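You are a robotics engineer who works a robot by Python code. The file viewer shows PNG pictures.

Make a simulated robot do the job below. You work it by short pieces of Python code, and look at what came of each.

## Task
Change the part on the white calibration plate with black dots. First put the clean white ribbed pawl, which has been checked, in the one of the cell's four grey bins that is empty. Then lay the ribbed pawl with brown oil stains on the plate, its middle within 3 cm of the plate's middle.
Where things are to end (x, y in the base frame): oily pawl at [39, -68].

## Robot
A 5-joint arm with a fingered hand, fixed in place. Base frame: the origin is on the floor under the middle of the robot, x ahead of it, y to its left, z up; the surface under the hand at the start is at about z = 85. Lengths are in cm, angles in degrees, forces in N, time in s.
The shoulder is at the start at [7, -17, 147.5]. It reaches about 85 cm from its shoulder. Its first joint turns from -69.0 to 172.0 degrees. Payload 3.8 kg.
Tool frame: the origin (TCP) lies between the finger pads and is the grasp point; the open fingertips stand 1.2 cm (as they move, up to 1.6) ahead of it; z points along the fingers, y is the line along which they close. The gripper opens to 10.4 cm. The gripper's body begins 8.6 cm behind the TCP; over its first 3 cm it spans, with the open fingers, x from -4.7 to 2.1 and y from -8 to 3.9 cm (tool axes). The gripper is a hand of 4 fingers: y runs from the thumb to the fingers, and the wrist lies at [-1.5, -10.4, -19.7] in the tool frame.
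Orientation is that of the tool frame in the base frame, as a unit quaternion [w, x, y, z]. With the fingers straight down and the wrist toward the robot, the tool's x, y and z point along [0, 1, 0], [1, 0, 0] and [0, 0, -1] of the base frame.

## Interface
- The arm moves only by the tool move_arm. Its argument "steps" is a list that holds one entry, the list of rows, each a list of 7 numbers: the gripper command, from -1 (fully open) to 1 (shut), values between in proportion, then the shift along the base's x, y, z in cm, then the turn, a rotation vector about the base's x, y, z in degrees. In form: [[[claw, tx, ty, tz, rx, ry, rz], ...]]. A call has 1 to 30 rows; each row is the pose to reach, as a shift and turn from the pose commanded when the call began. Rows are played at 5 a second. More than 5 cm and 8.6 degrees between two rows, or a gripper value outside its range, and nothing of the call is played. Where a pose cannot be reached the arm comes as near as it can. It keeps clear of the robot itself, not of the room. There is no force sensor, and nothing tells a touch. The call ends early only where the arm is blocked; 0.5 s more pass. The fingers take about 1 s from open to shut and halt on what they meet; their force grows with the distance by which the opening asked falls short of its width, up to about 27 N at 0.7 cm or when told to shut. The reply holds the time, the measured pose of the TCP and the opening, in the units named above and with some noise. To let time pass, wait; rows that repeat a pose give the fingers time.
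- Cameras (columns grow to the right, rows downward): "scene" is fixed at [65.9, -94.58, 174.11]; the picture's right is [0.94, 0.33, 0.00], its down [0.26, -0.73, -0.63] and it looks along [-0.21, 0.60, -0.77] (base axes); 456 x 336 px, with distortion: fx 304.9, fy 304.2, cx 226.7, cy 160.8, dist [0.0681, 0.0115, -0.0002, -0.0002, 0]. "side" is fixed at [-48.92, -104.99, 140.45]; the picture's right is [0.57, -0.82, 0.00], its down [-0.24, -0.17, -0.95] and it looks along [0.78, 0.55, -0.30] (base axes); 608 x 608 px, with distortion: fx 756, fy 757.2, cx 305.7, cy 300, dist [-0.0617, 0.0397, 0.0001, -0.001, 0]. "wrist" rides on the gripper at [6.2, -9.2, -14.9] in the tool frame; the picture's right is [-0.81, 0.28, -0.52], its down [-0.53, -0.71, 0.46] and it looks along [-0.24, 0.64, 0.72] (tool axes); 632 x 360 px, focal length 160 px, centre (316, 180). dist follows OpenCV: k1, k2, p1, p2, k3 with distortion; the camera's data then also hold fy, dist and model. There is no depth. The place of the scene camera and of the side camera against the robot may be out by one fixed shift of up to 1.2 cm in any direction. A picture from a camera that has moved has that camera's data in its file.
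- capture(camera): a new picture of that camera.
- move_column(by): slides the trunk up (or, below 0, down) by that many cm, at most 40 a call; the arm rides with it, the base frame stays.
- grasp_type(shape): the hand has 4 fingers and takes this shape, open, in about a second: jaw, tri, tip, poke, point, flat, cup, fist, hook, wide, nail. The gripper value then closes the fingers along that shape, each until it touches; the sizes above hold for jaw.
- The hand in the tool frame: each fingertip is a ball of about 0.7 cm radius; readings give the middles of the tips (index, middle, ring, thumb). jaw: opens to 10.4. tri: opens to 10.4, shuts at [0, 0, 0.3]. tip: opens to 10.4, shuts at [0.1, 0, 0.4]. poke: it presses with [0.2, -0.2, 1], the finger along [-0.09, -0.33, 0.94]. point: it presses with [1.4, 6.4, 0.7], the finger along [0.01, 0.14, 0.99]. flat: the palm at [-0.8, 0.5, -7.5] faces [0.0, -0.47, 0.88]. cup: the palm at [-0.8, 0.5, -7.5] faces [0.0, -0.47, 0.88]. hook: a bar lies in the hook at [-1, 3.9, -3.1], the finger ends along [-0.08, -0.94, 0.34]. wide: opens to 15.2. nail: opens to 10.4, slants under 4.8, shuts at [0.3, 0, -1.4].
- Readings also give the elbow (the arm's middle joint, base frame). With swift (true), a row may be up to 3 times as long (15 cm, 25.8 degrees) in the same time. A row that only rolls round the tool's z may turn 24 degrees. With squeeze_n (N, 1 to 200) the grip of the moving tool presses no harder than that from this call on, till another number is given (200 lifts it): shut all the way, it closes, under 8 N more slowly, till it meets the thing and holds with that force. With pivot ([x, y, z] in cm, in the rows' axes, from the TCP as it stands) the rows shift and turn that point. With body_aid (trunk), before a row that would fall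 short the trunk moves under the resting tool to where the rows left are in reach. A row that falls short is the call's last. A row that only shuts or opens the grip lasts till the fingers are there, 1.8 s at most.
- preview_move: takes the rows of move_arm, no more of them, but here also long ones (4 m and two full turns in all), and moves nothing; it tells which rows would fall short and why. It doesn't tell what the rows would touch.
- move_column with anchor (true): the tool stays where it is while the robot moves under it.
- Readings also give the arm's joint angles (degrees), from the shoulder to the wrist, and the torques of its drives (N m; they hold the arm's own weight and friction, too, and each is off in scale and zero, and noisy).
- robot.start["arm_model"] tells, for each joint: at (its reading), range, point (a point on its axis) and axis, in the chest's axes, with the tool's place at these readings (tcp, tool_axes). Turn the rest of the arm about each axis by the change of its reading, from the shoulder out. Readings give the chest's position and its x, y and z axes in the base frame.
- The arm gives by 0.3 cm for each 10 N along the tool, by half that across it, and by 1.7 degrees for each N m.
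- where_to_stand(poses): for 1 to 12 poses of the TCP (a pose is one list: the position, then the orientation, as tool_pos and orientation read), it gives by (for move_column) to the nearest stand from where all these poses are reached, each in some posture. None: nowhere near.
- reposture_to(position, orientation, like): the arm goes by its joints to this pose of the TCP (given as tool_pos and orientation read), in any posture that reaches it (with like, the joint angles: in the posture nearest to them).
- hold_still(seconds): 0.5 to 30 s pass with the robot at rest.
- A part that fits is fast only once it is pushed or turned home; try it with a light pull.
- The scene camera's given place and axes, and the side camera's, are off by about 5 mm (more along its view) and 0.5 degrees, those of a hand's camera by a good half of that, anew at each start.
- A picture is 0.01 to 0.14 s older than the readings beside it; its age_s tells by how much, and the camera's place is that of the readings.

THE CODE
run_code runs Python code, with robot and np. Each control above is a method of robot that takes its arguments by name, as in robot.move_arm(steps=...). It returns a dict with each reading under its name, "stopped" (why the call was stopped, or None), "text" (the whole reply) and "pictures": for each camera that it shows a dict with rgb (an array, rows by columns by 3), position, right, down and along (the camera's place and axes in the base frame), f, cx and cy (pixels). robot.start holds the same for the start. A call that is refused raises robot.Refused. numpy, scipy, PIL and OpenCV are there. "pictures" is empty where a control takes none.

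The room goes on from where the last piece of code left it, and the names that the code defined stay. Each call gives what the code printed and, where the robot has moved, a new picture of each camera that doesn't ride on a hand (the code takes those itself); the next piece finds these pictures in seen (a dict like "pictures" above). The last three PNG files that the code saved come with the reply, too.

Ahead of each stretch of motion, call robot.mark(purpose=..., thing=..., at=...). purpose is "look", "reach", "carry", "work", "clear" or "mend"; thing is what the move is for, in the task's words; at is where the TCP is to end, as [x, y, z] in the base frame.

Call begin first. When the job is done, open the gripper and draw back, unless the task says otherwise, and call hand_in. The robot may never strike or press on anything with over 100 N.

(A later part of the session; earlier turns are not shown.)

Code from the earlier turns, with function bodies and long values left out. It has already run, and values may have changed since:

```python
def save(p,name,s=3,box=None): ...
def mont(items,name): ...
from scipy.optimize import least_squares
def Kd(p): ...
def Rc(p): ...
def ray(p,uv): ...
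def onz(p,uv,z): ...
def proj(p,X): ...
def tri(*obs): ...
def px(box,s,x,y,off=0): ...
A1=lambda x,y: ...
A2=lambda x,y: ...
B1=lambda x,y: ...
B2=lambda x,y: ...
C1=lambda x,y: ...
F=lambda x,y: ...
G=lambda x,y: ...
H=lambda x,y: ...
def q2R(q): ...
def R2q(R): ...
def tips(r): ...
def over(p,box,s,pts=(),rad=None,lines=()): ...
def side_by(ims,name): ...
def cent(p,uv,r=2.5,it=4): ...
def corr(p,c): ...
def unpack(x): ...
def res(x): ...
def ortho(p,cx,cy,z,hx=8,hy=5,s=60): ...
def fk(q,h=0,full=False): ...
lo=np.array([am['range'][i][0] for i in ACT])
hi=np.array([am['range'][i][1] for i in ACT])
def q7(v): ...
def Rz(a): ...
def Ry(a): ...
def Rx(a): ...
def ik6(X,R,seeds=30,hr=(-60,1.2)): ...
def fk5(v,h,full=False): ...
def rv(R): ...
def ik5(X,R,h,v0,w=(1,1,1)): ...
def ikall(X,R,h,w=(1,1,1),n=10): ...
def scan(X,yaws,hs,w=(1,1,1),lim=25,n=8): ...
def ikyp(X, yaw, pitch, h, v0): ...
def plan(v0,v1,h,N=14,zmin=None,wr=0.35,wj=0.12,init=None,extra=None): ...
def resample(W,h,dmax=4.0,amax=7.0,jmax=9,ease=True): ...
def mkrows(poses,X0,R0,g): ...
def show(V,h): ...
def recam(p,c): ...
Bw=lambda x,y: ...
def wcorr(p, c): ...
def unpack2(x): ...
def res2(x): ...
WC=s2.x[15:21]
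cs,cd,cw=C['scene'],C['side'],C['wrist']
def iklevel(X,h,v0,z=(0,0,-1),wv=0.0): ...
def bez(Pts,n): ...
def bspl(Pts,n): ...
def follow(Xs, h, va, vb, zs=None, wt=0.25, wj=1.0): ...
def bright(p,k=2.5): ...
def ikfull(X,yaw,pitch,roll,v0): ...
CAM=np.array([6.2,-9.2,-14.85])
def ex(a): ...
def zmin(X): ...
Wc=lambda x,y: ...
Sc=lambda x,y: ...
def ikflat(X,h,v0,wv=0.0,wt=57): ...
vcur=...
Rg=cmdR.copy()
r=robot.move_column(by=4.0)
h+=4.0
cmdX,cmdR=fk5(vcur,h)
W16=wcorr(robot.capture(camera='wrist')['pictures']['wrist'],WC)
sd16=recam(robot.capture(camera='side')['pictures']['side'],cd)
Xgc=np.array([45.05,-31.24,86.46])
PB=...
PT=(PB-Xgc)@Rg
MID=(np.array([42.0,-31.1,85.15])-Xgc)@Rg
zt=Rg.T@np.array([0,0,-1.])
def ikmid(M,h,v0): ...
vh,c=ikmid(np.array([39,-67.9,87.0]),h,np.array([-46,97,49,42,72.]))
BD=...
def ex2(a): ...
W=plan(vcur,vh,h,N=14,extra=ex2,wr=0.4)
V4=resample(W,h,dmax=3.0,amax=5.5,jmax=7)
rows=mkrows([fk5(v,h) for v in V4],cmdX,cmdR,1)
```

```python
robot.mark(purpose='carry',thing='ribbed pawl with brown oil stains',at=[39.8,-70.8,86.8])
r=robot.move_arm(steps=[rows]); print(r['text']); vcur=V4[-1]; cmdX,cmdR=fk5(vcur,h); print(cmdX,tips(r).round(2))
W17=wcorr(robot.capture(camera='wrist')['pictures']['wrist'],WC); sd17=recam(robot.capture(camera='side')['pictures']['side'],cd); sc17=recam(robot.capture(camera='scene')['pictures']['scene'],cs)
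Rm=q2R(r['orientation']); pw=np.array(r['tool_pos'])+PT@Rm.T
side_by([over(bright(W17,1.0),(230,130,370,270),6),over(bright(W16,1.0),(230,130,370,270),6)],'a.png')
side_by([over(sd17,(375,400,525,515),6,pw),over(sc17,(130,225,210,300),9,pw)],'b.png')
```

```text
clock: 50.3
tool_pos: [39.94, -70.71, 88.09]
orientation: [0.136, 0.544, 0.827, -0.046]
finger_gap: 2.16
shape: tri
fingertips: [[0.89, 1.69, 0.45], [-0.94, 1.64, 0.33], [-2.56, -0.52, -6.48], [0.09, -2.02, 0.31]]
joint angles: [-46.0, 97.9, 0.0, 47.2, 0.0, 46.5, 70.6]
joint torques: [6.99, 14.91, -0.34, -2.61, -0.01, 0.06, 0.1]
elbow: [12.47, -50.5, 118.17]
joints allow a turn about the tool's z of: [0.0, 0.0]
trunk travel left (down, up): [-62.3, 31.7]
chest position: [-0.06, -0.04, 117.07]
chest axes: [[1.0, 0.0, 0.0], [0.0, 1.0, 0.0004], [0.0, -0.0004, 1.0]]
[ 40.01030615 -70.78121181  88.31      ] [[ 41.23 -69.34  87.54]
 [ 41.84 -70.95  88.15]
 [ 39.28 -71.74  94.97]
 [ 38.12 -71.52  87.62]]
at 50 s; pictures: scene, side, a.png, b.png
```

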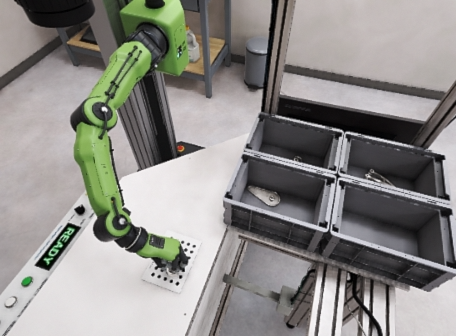

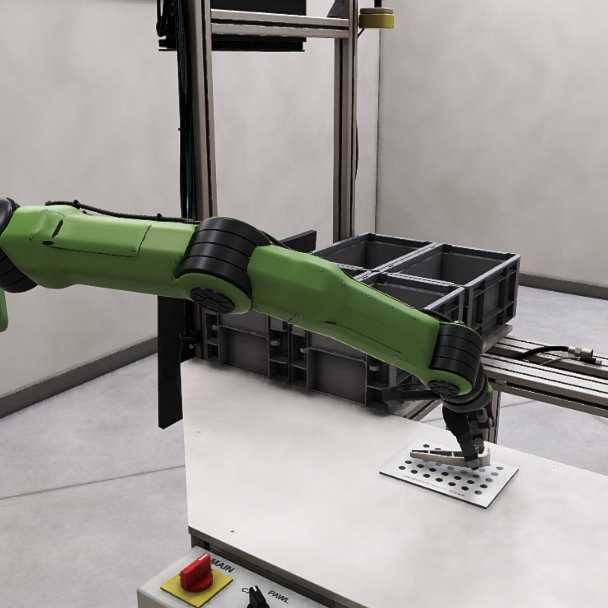

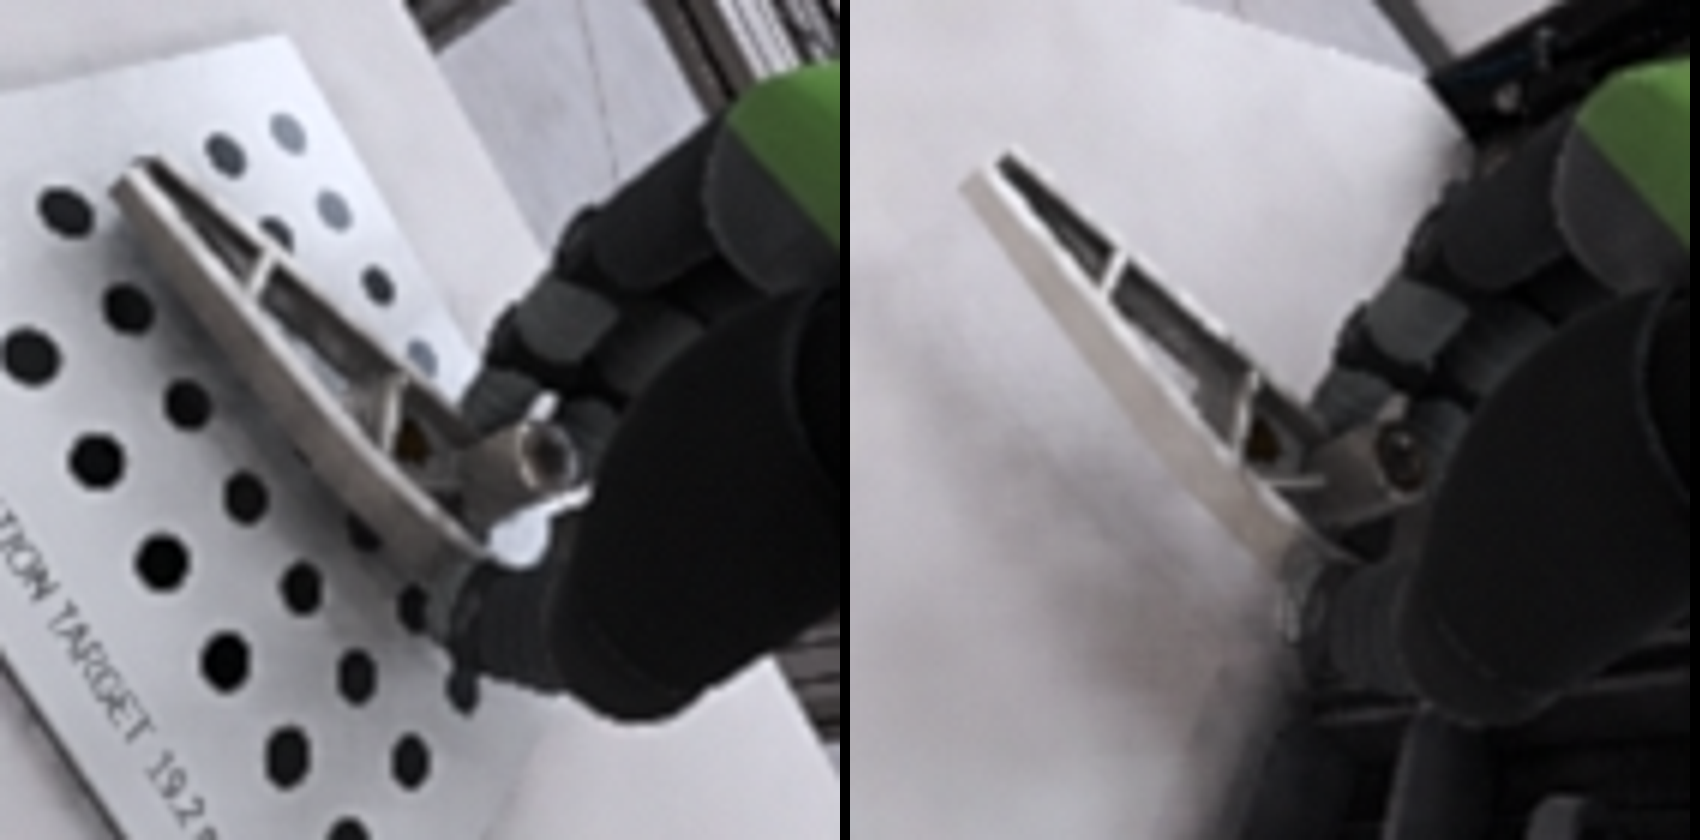

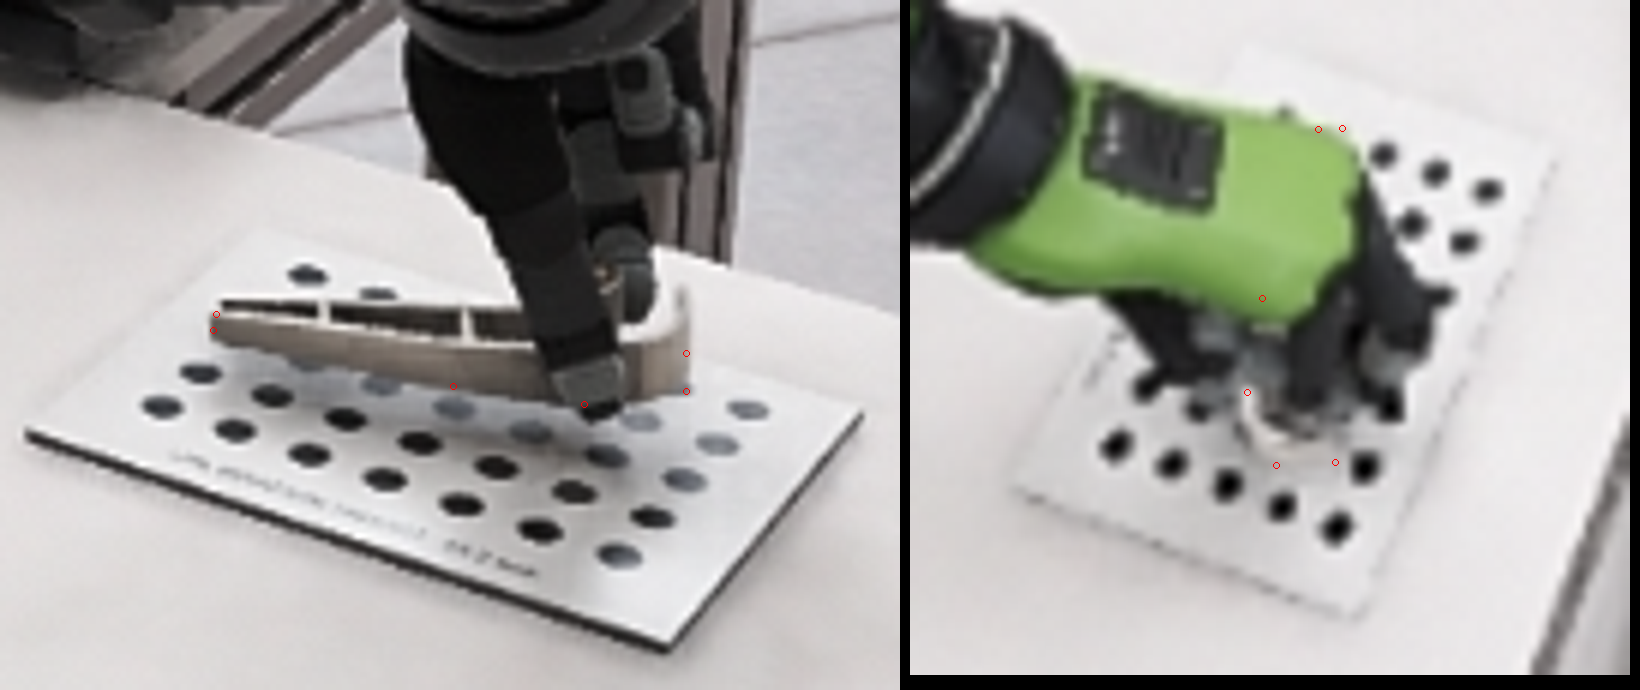

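```python
Vd=[]; v=vcur
for z in (86.55,86.0,85.72):
    v,c=ikmid(np.array([39.05,-67.95,z]),h,v); Vd.append(v)
rows=mkrows([fk5(v,h) for v in Vd],cmdX,cmdR,1); print(np.round(rows,2))
r=robot.move_arm(steps=[rows]); print(r['text']); vcur=Vd[-1]; cmdX,cmdR=fk5(vcur,h); print(cmdX,tips(r).round(2))
W18=wcorr(robot.capture(camera='wrist')['pictures']['wrist'],WC); sd18=recam(robot.capture(camera='side')['pictures']['side'],cd)
Rm=q2R(r['orientation']); pw=np.array(r['tool_pos'])+PT@Rm.T; print(pw.round(2))
side_by([over(W18,(230,130,370,270),6),over(sd18,(375,400,525,515),6,pw)],'a.png')
```

```text
[[ 1.   -0.02 -0.07 -0.45 -0.   -0.   -1.31]
 [ 1.   -0.08 -0.09 -1.   -0.    0.   -2.55]
 [ 1.   -0.11 -0.1  -1.28  0.   -0.   -3.21]]
clock: 51.1
tool_pos: [39.85, -70.83, 86.91]
orientation: [0.134, 0.567, 0.812, -0.05]
finger_gap: 2.16
shape: tri
fingertips: [[0.89, 1.69, 0.45], [-0.86, 1.6, 0.45], [-2.56, -0.52, -6.48], [0.09, -2.02, 0.31]]
joint angles: [-46.2, 97.1, 0.0, 49.3, 0.0, 42.2, 72.1]
joint torques: [6.22, 13.71, -0.2, -2.61, -0.04, -0.11, 0.07]
elbow: [12.1, -50.62, 118.05]
joints allow a turn about the tool's z of: [0.0, 0.0]
trunk travel left (down, up): [-62.3, 31.7]
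chest position: [-0.06, -0.04, 117.07]
chest axes: [[1.0, 0.0, 0.0], [0.0, 1.0, 0.0003], [0.0, -0.0003, 1.0]]
[ 39.89743342 -70.88325018  87.03      ] [[ 41.21 -69.53  86.35]
 [ 41.69 -71.15  86.83]
 [ 39.15 -71.82  93.79]
 [ 37.99 -71.53  86.45]]
[[ 38.03 -62.21  85.62]
 [ 37.27 -62.46  85.62]
 [ 37.77 -68.31  85.6 ]
 [ 38.55 -71.22  85.6 ]
 [ 40.33 -73.04  85.6 ]
 [ 42.03 -72.46  85.6 ]]
at 51 s; pictures: scene, side, a.png
```

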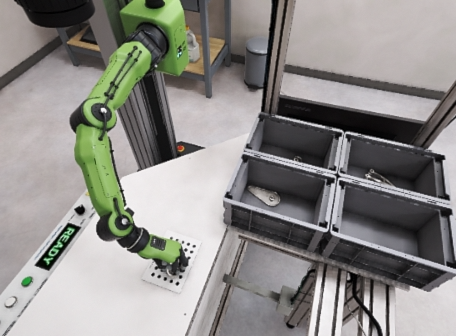

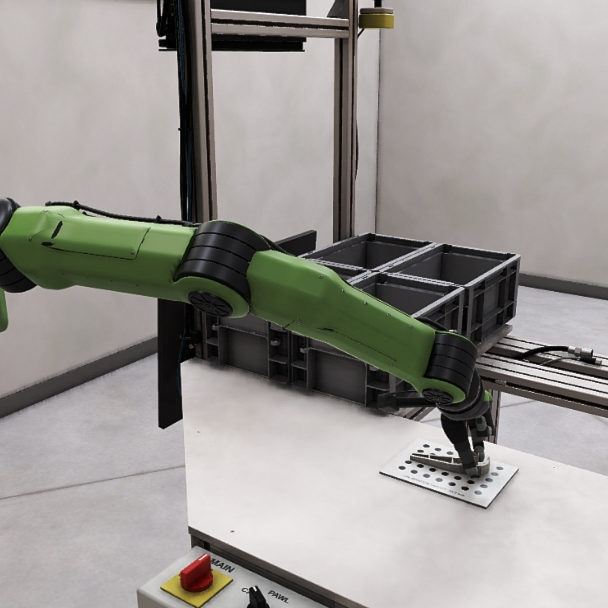

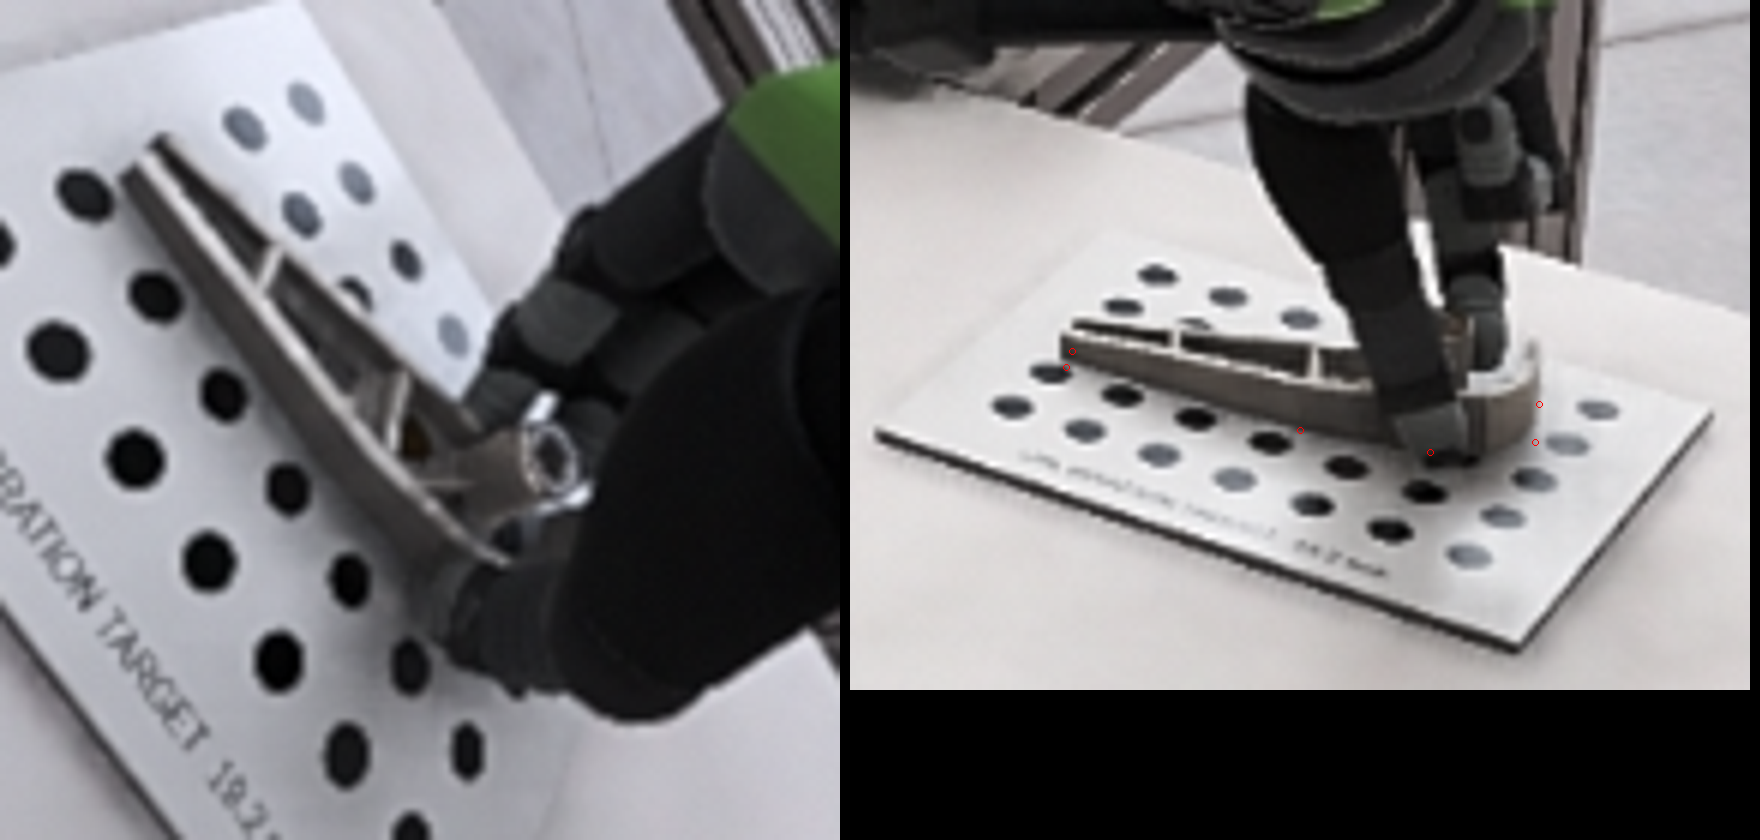

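```python
Vr=[]; v=vcur; Rp=cmdR.copy()
for d in ([0,0,0.8],[0,0,2.4],[-0.1,0.2,4.8],[-0.5,0.9,7.8],[-1.2,2.0,10.8],[-2.0,3.2,13.3],[-2.6,4.0,14.9],[-2.8,4.3,15.5]):
    X=cmdX+np.array(d)
    def f(w_):
        x,R=fk5(w_,h); return np.r_[(x-X)*30,rv(R@Rp.T)]
    v=least_squares(f,v,bounds=(lo+2,hi-2)).x; Vr.append(v); x,R,p=fk5(v,h,True); print(v.round(0),x.round(1),rv(R@Rp.T).round(1),'cam',(x+R@CAM).round(0),p[3].round(0))
rows=[[-0.1,0,0,0,0,0,0]]+mkrows([fk5(v,h) for v in Vr],cmdX,cmdR,[-0.1,-0.1,-0.25,-0.5,-0.75,-1,-1,-1])
pv=robot.preview_move(steps=[rows])['text']; print(pv)
if pv.startswith('every row'):
    robot.mark(purpose='clear',thing='ribbed pawl with brown oil stains',at=[float(a) for a in fk5(Vr[-1],h)[0]])
    r=robot.move_arm(steps=[rows]); print(r['text']); vcur=Vr[-1]; cmdX,cmdR=fk5(vcur,h)
    W19=wcorr(robot.capture(camera='wrist')['pictures']['wrist'],WC); sd19=recam(robot.capture(camera='side')['pictures']['side'],cd); sc19=recam(robot.capture(camera='scene')['pictures']['scene'],cs)
    save(W19,'w.png',2.5)
    side_by([ortho(W19,39,-68,85.47,8,9,45),ortho(sc19,39,-68,85.47,8,9,45)],'a.png')
    side_by([over(sd19,(375,410,525,515),5),over(bright(sc19,1.5),(215,100,456,300),4)],'b.png')
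```

```text
[-46.  98.  48.  45.  73.] [ 39.9 -70.9  87.8] [0.9 0.1 0.6] cam [ 27. -65. 100.] [ 28. -72. 106.]
[-46.  99.  45.  50.  74.] [ 39.9 -70.9  89.4] [2.5 0.4 1.7] cam [ 27. -66. 102.] [ 28. -72. 108.]
[-46. 100.  41.  57.  76.] [ 39.8 -70.7  91.8] [4.9 0.9 3.3] cam [ 27. -67. 104.] [ 28. -73. 110.]
[-45. 102.  36.  66.  79.] [ 39.4 -70.   94.8] [8.3 1.7 5.7] cam [ 26. -67. 108.] [ 28. -74. 113.]
[-45. 104.  31.  75.  81.] [ 38.7 -68.9  97.8] [12.1  2.9  8.3] cam [ 26. -68. 111.] [ 28. -75. 116.]
[-45. 105.  28.  83.  83.] [ 37.9 -67.7 100.3] [15.5  4.3 10.6] cam [ 25. -68. 114.] [ 28. -75. 119.]
[-44. 106.  26.  88.  85.] [ 37.3 -66.9 101.9] [17.7  5.2 12.1] cam [ 25. -68. 116.] [ 28. -75. 120.]
[-44. 106.  25.  90.  85.] [ 37.1 -66.6 102.5] [18.4  5.6 12.6] cam [ 25. -68. 116.] [ 28. -75. 121.]
every row is in reach
fingertips at the last pose, as now bent (base frame): [[38.1, -64.8, 102.3], [38.9, -66.4, 102.2], [37.5, -69.6, 108.6], [35.4, -67.5, 101.8]]
clock: 54.5
tool_pos: [37.16, -66.55, 102.3]
orientation: [0.008, 0.486, 0.871, 0.069]
finger_gap: 9.47
shape: tri
fingertips: [[0.91, 5.94, 0.29], [-0.85, 5.94, 0.44], [-2.45, -0.73, -5.56], [0.01, -5.89, 0.08]]
joint angles: [-44.1, 105.9, 0.0, 25.3, 0.0, 89.4, 85.2]
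joint torques: [7.29, 14.7, -0.28, -3.08, -0.03, 0.15, 0.04]
elbow: [15.83, -49.49, 121.88]
joints allow a turn about the tool's z of: [0.0, 0.0]
trunk travel left (down, up): [-62.3, 31.7]
chest position: [-0.06, -0.05, 117.11]
chest axes: [[1.0, 0.0, 0.0], [0.0, 1.0, 0.0004], [0.0, -0.0004, 1.0]]
at 55 s; pictures: scene, side, w.png, a.png, b.png
```

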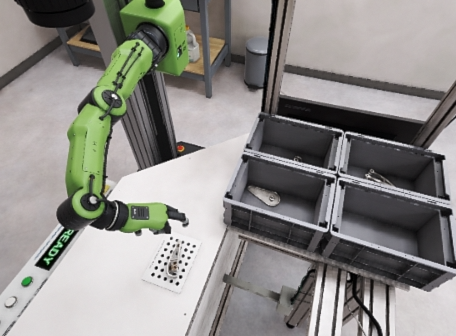

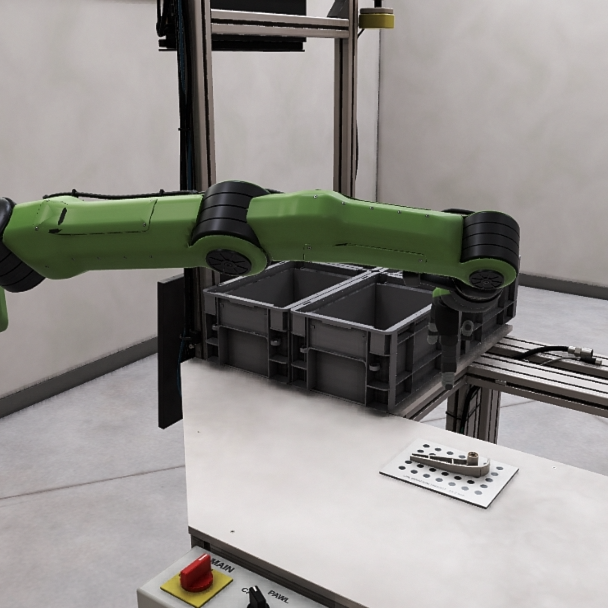

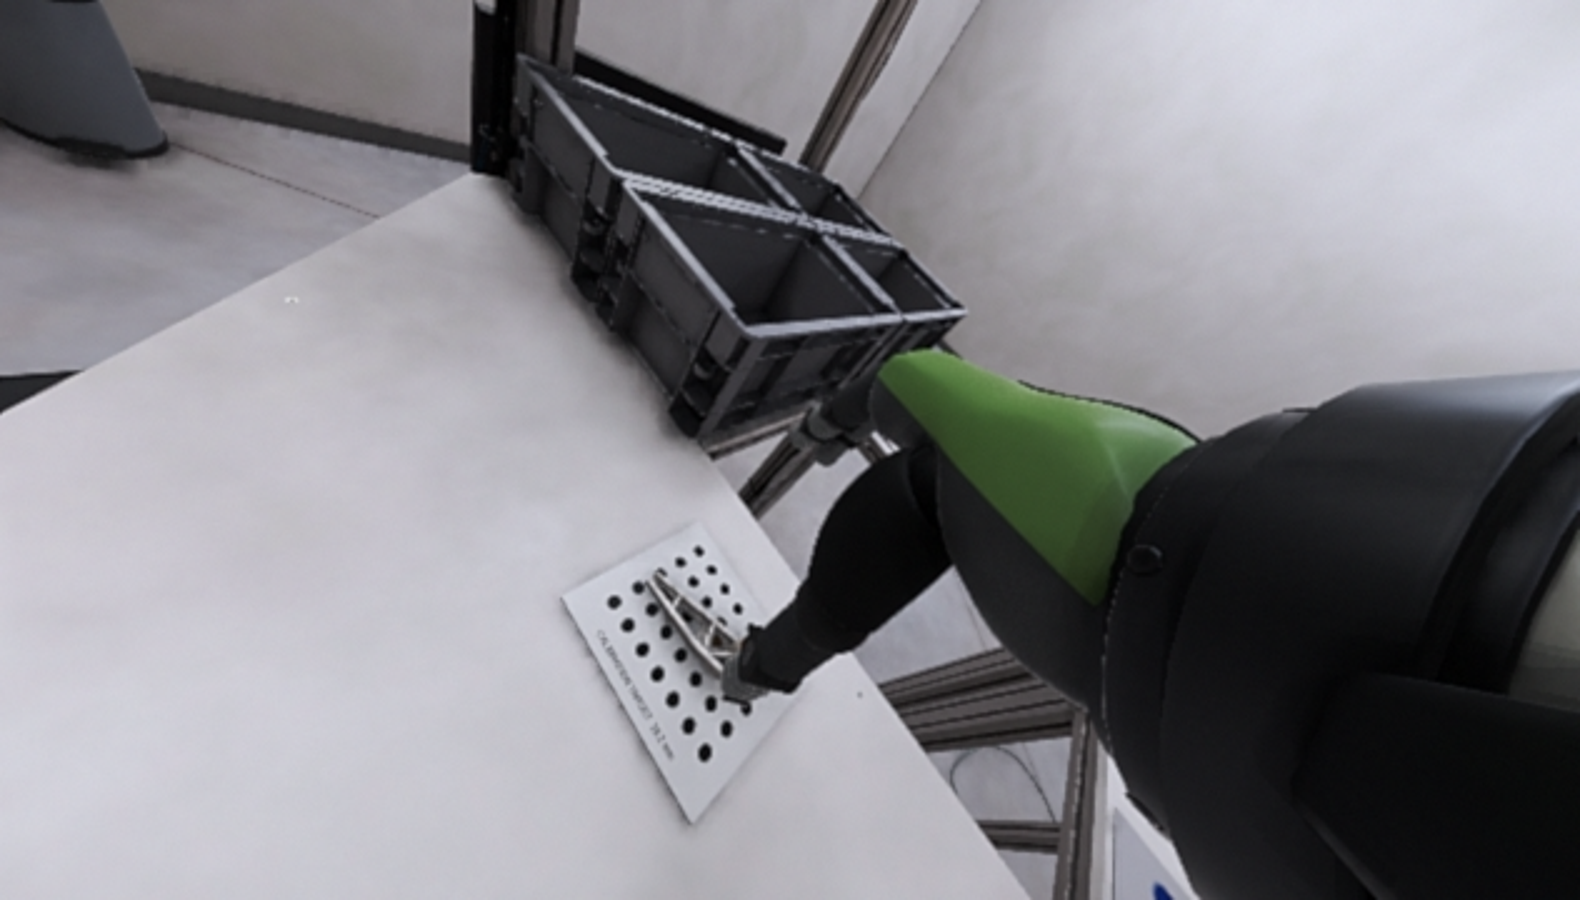

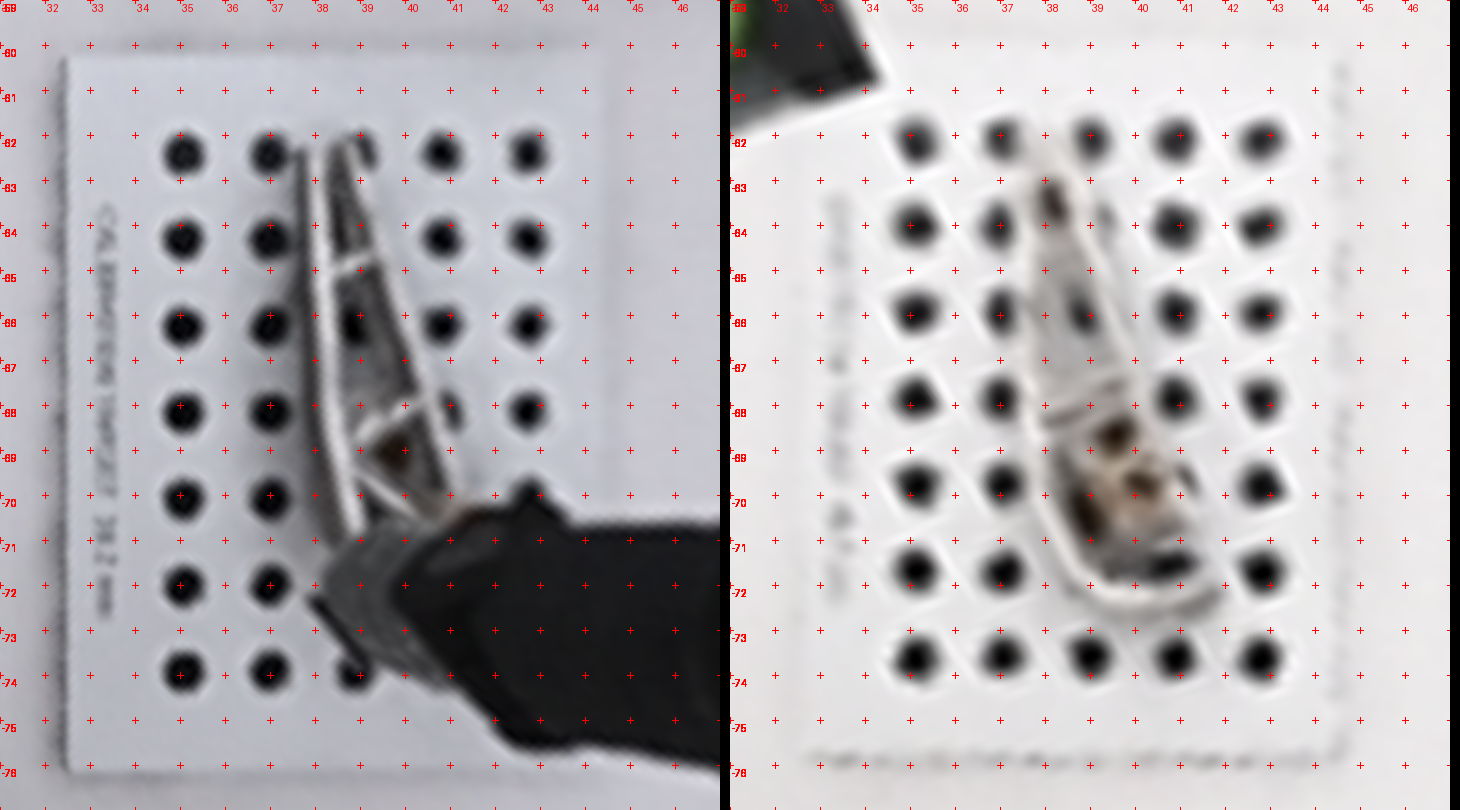

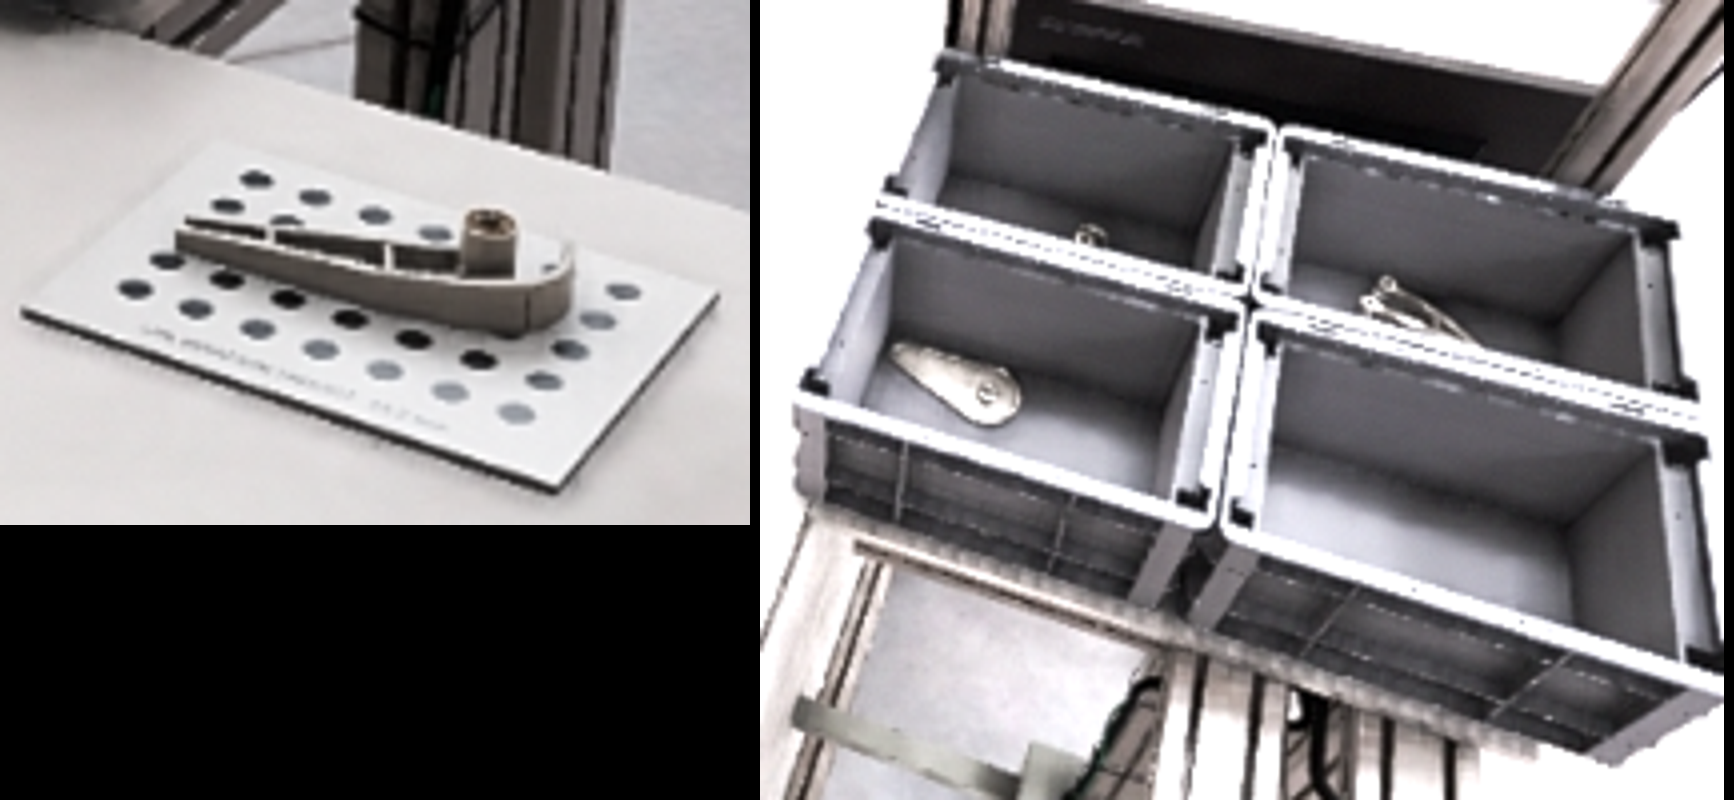

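Request:
hand_in()

```text
Handed in.
```

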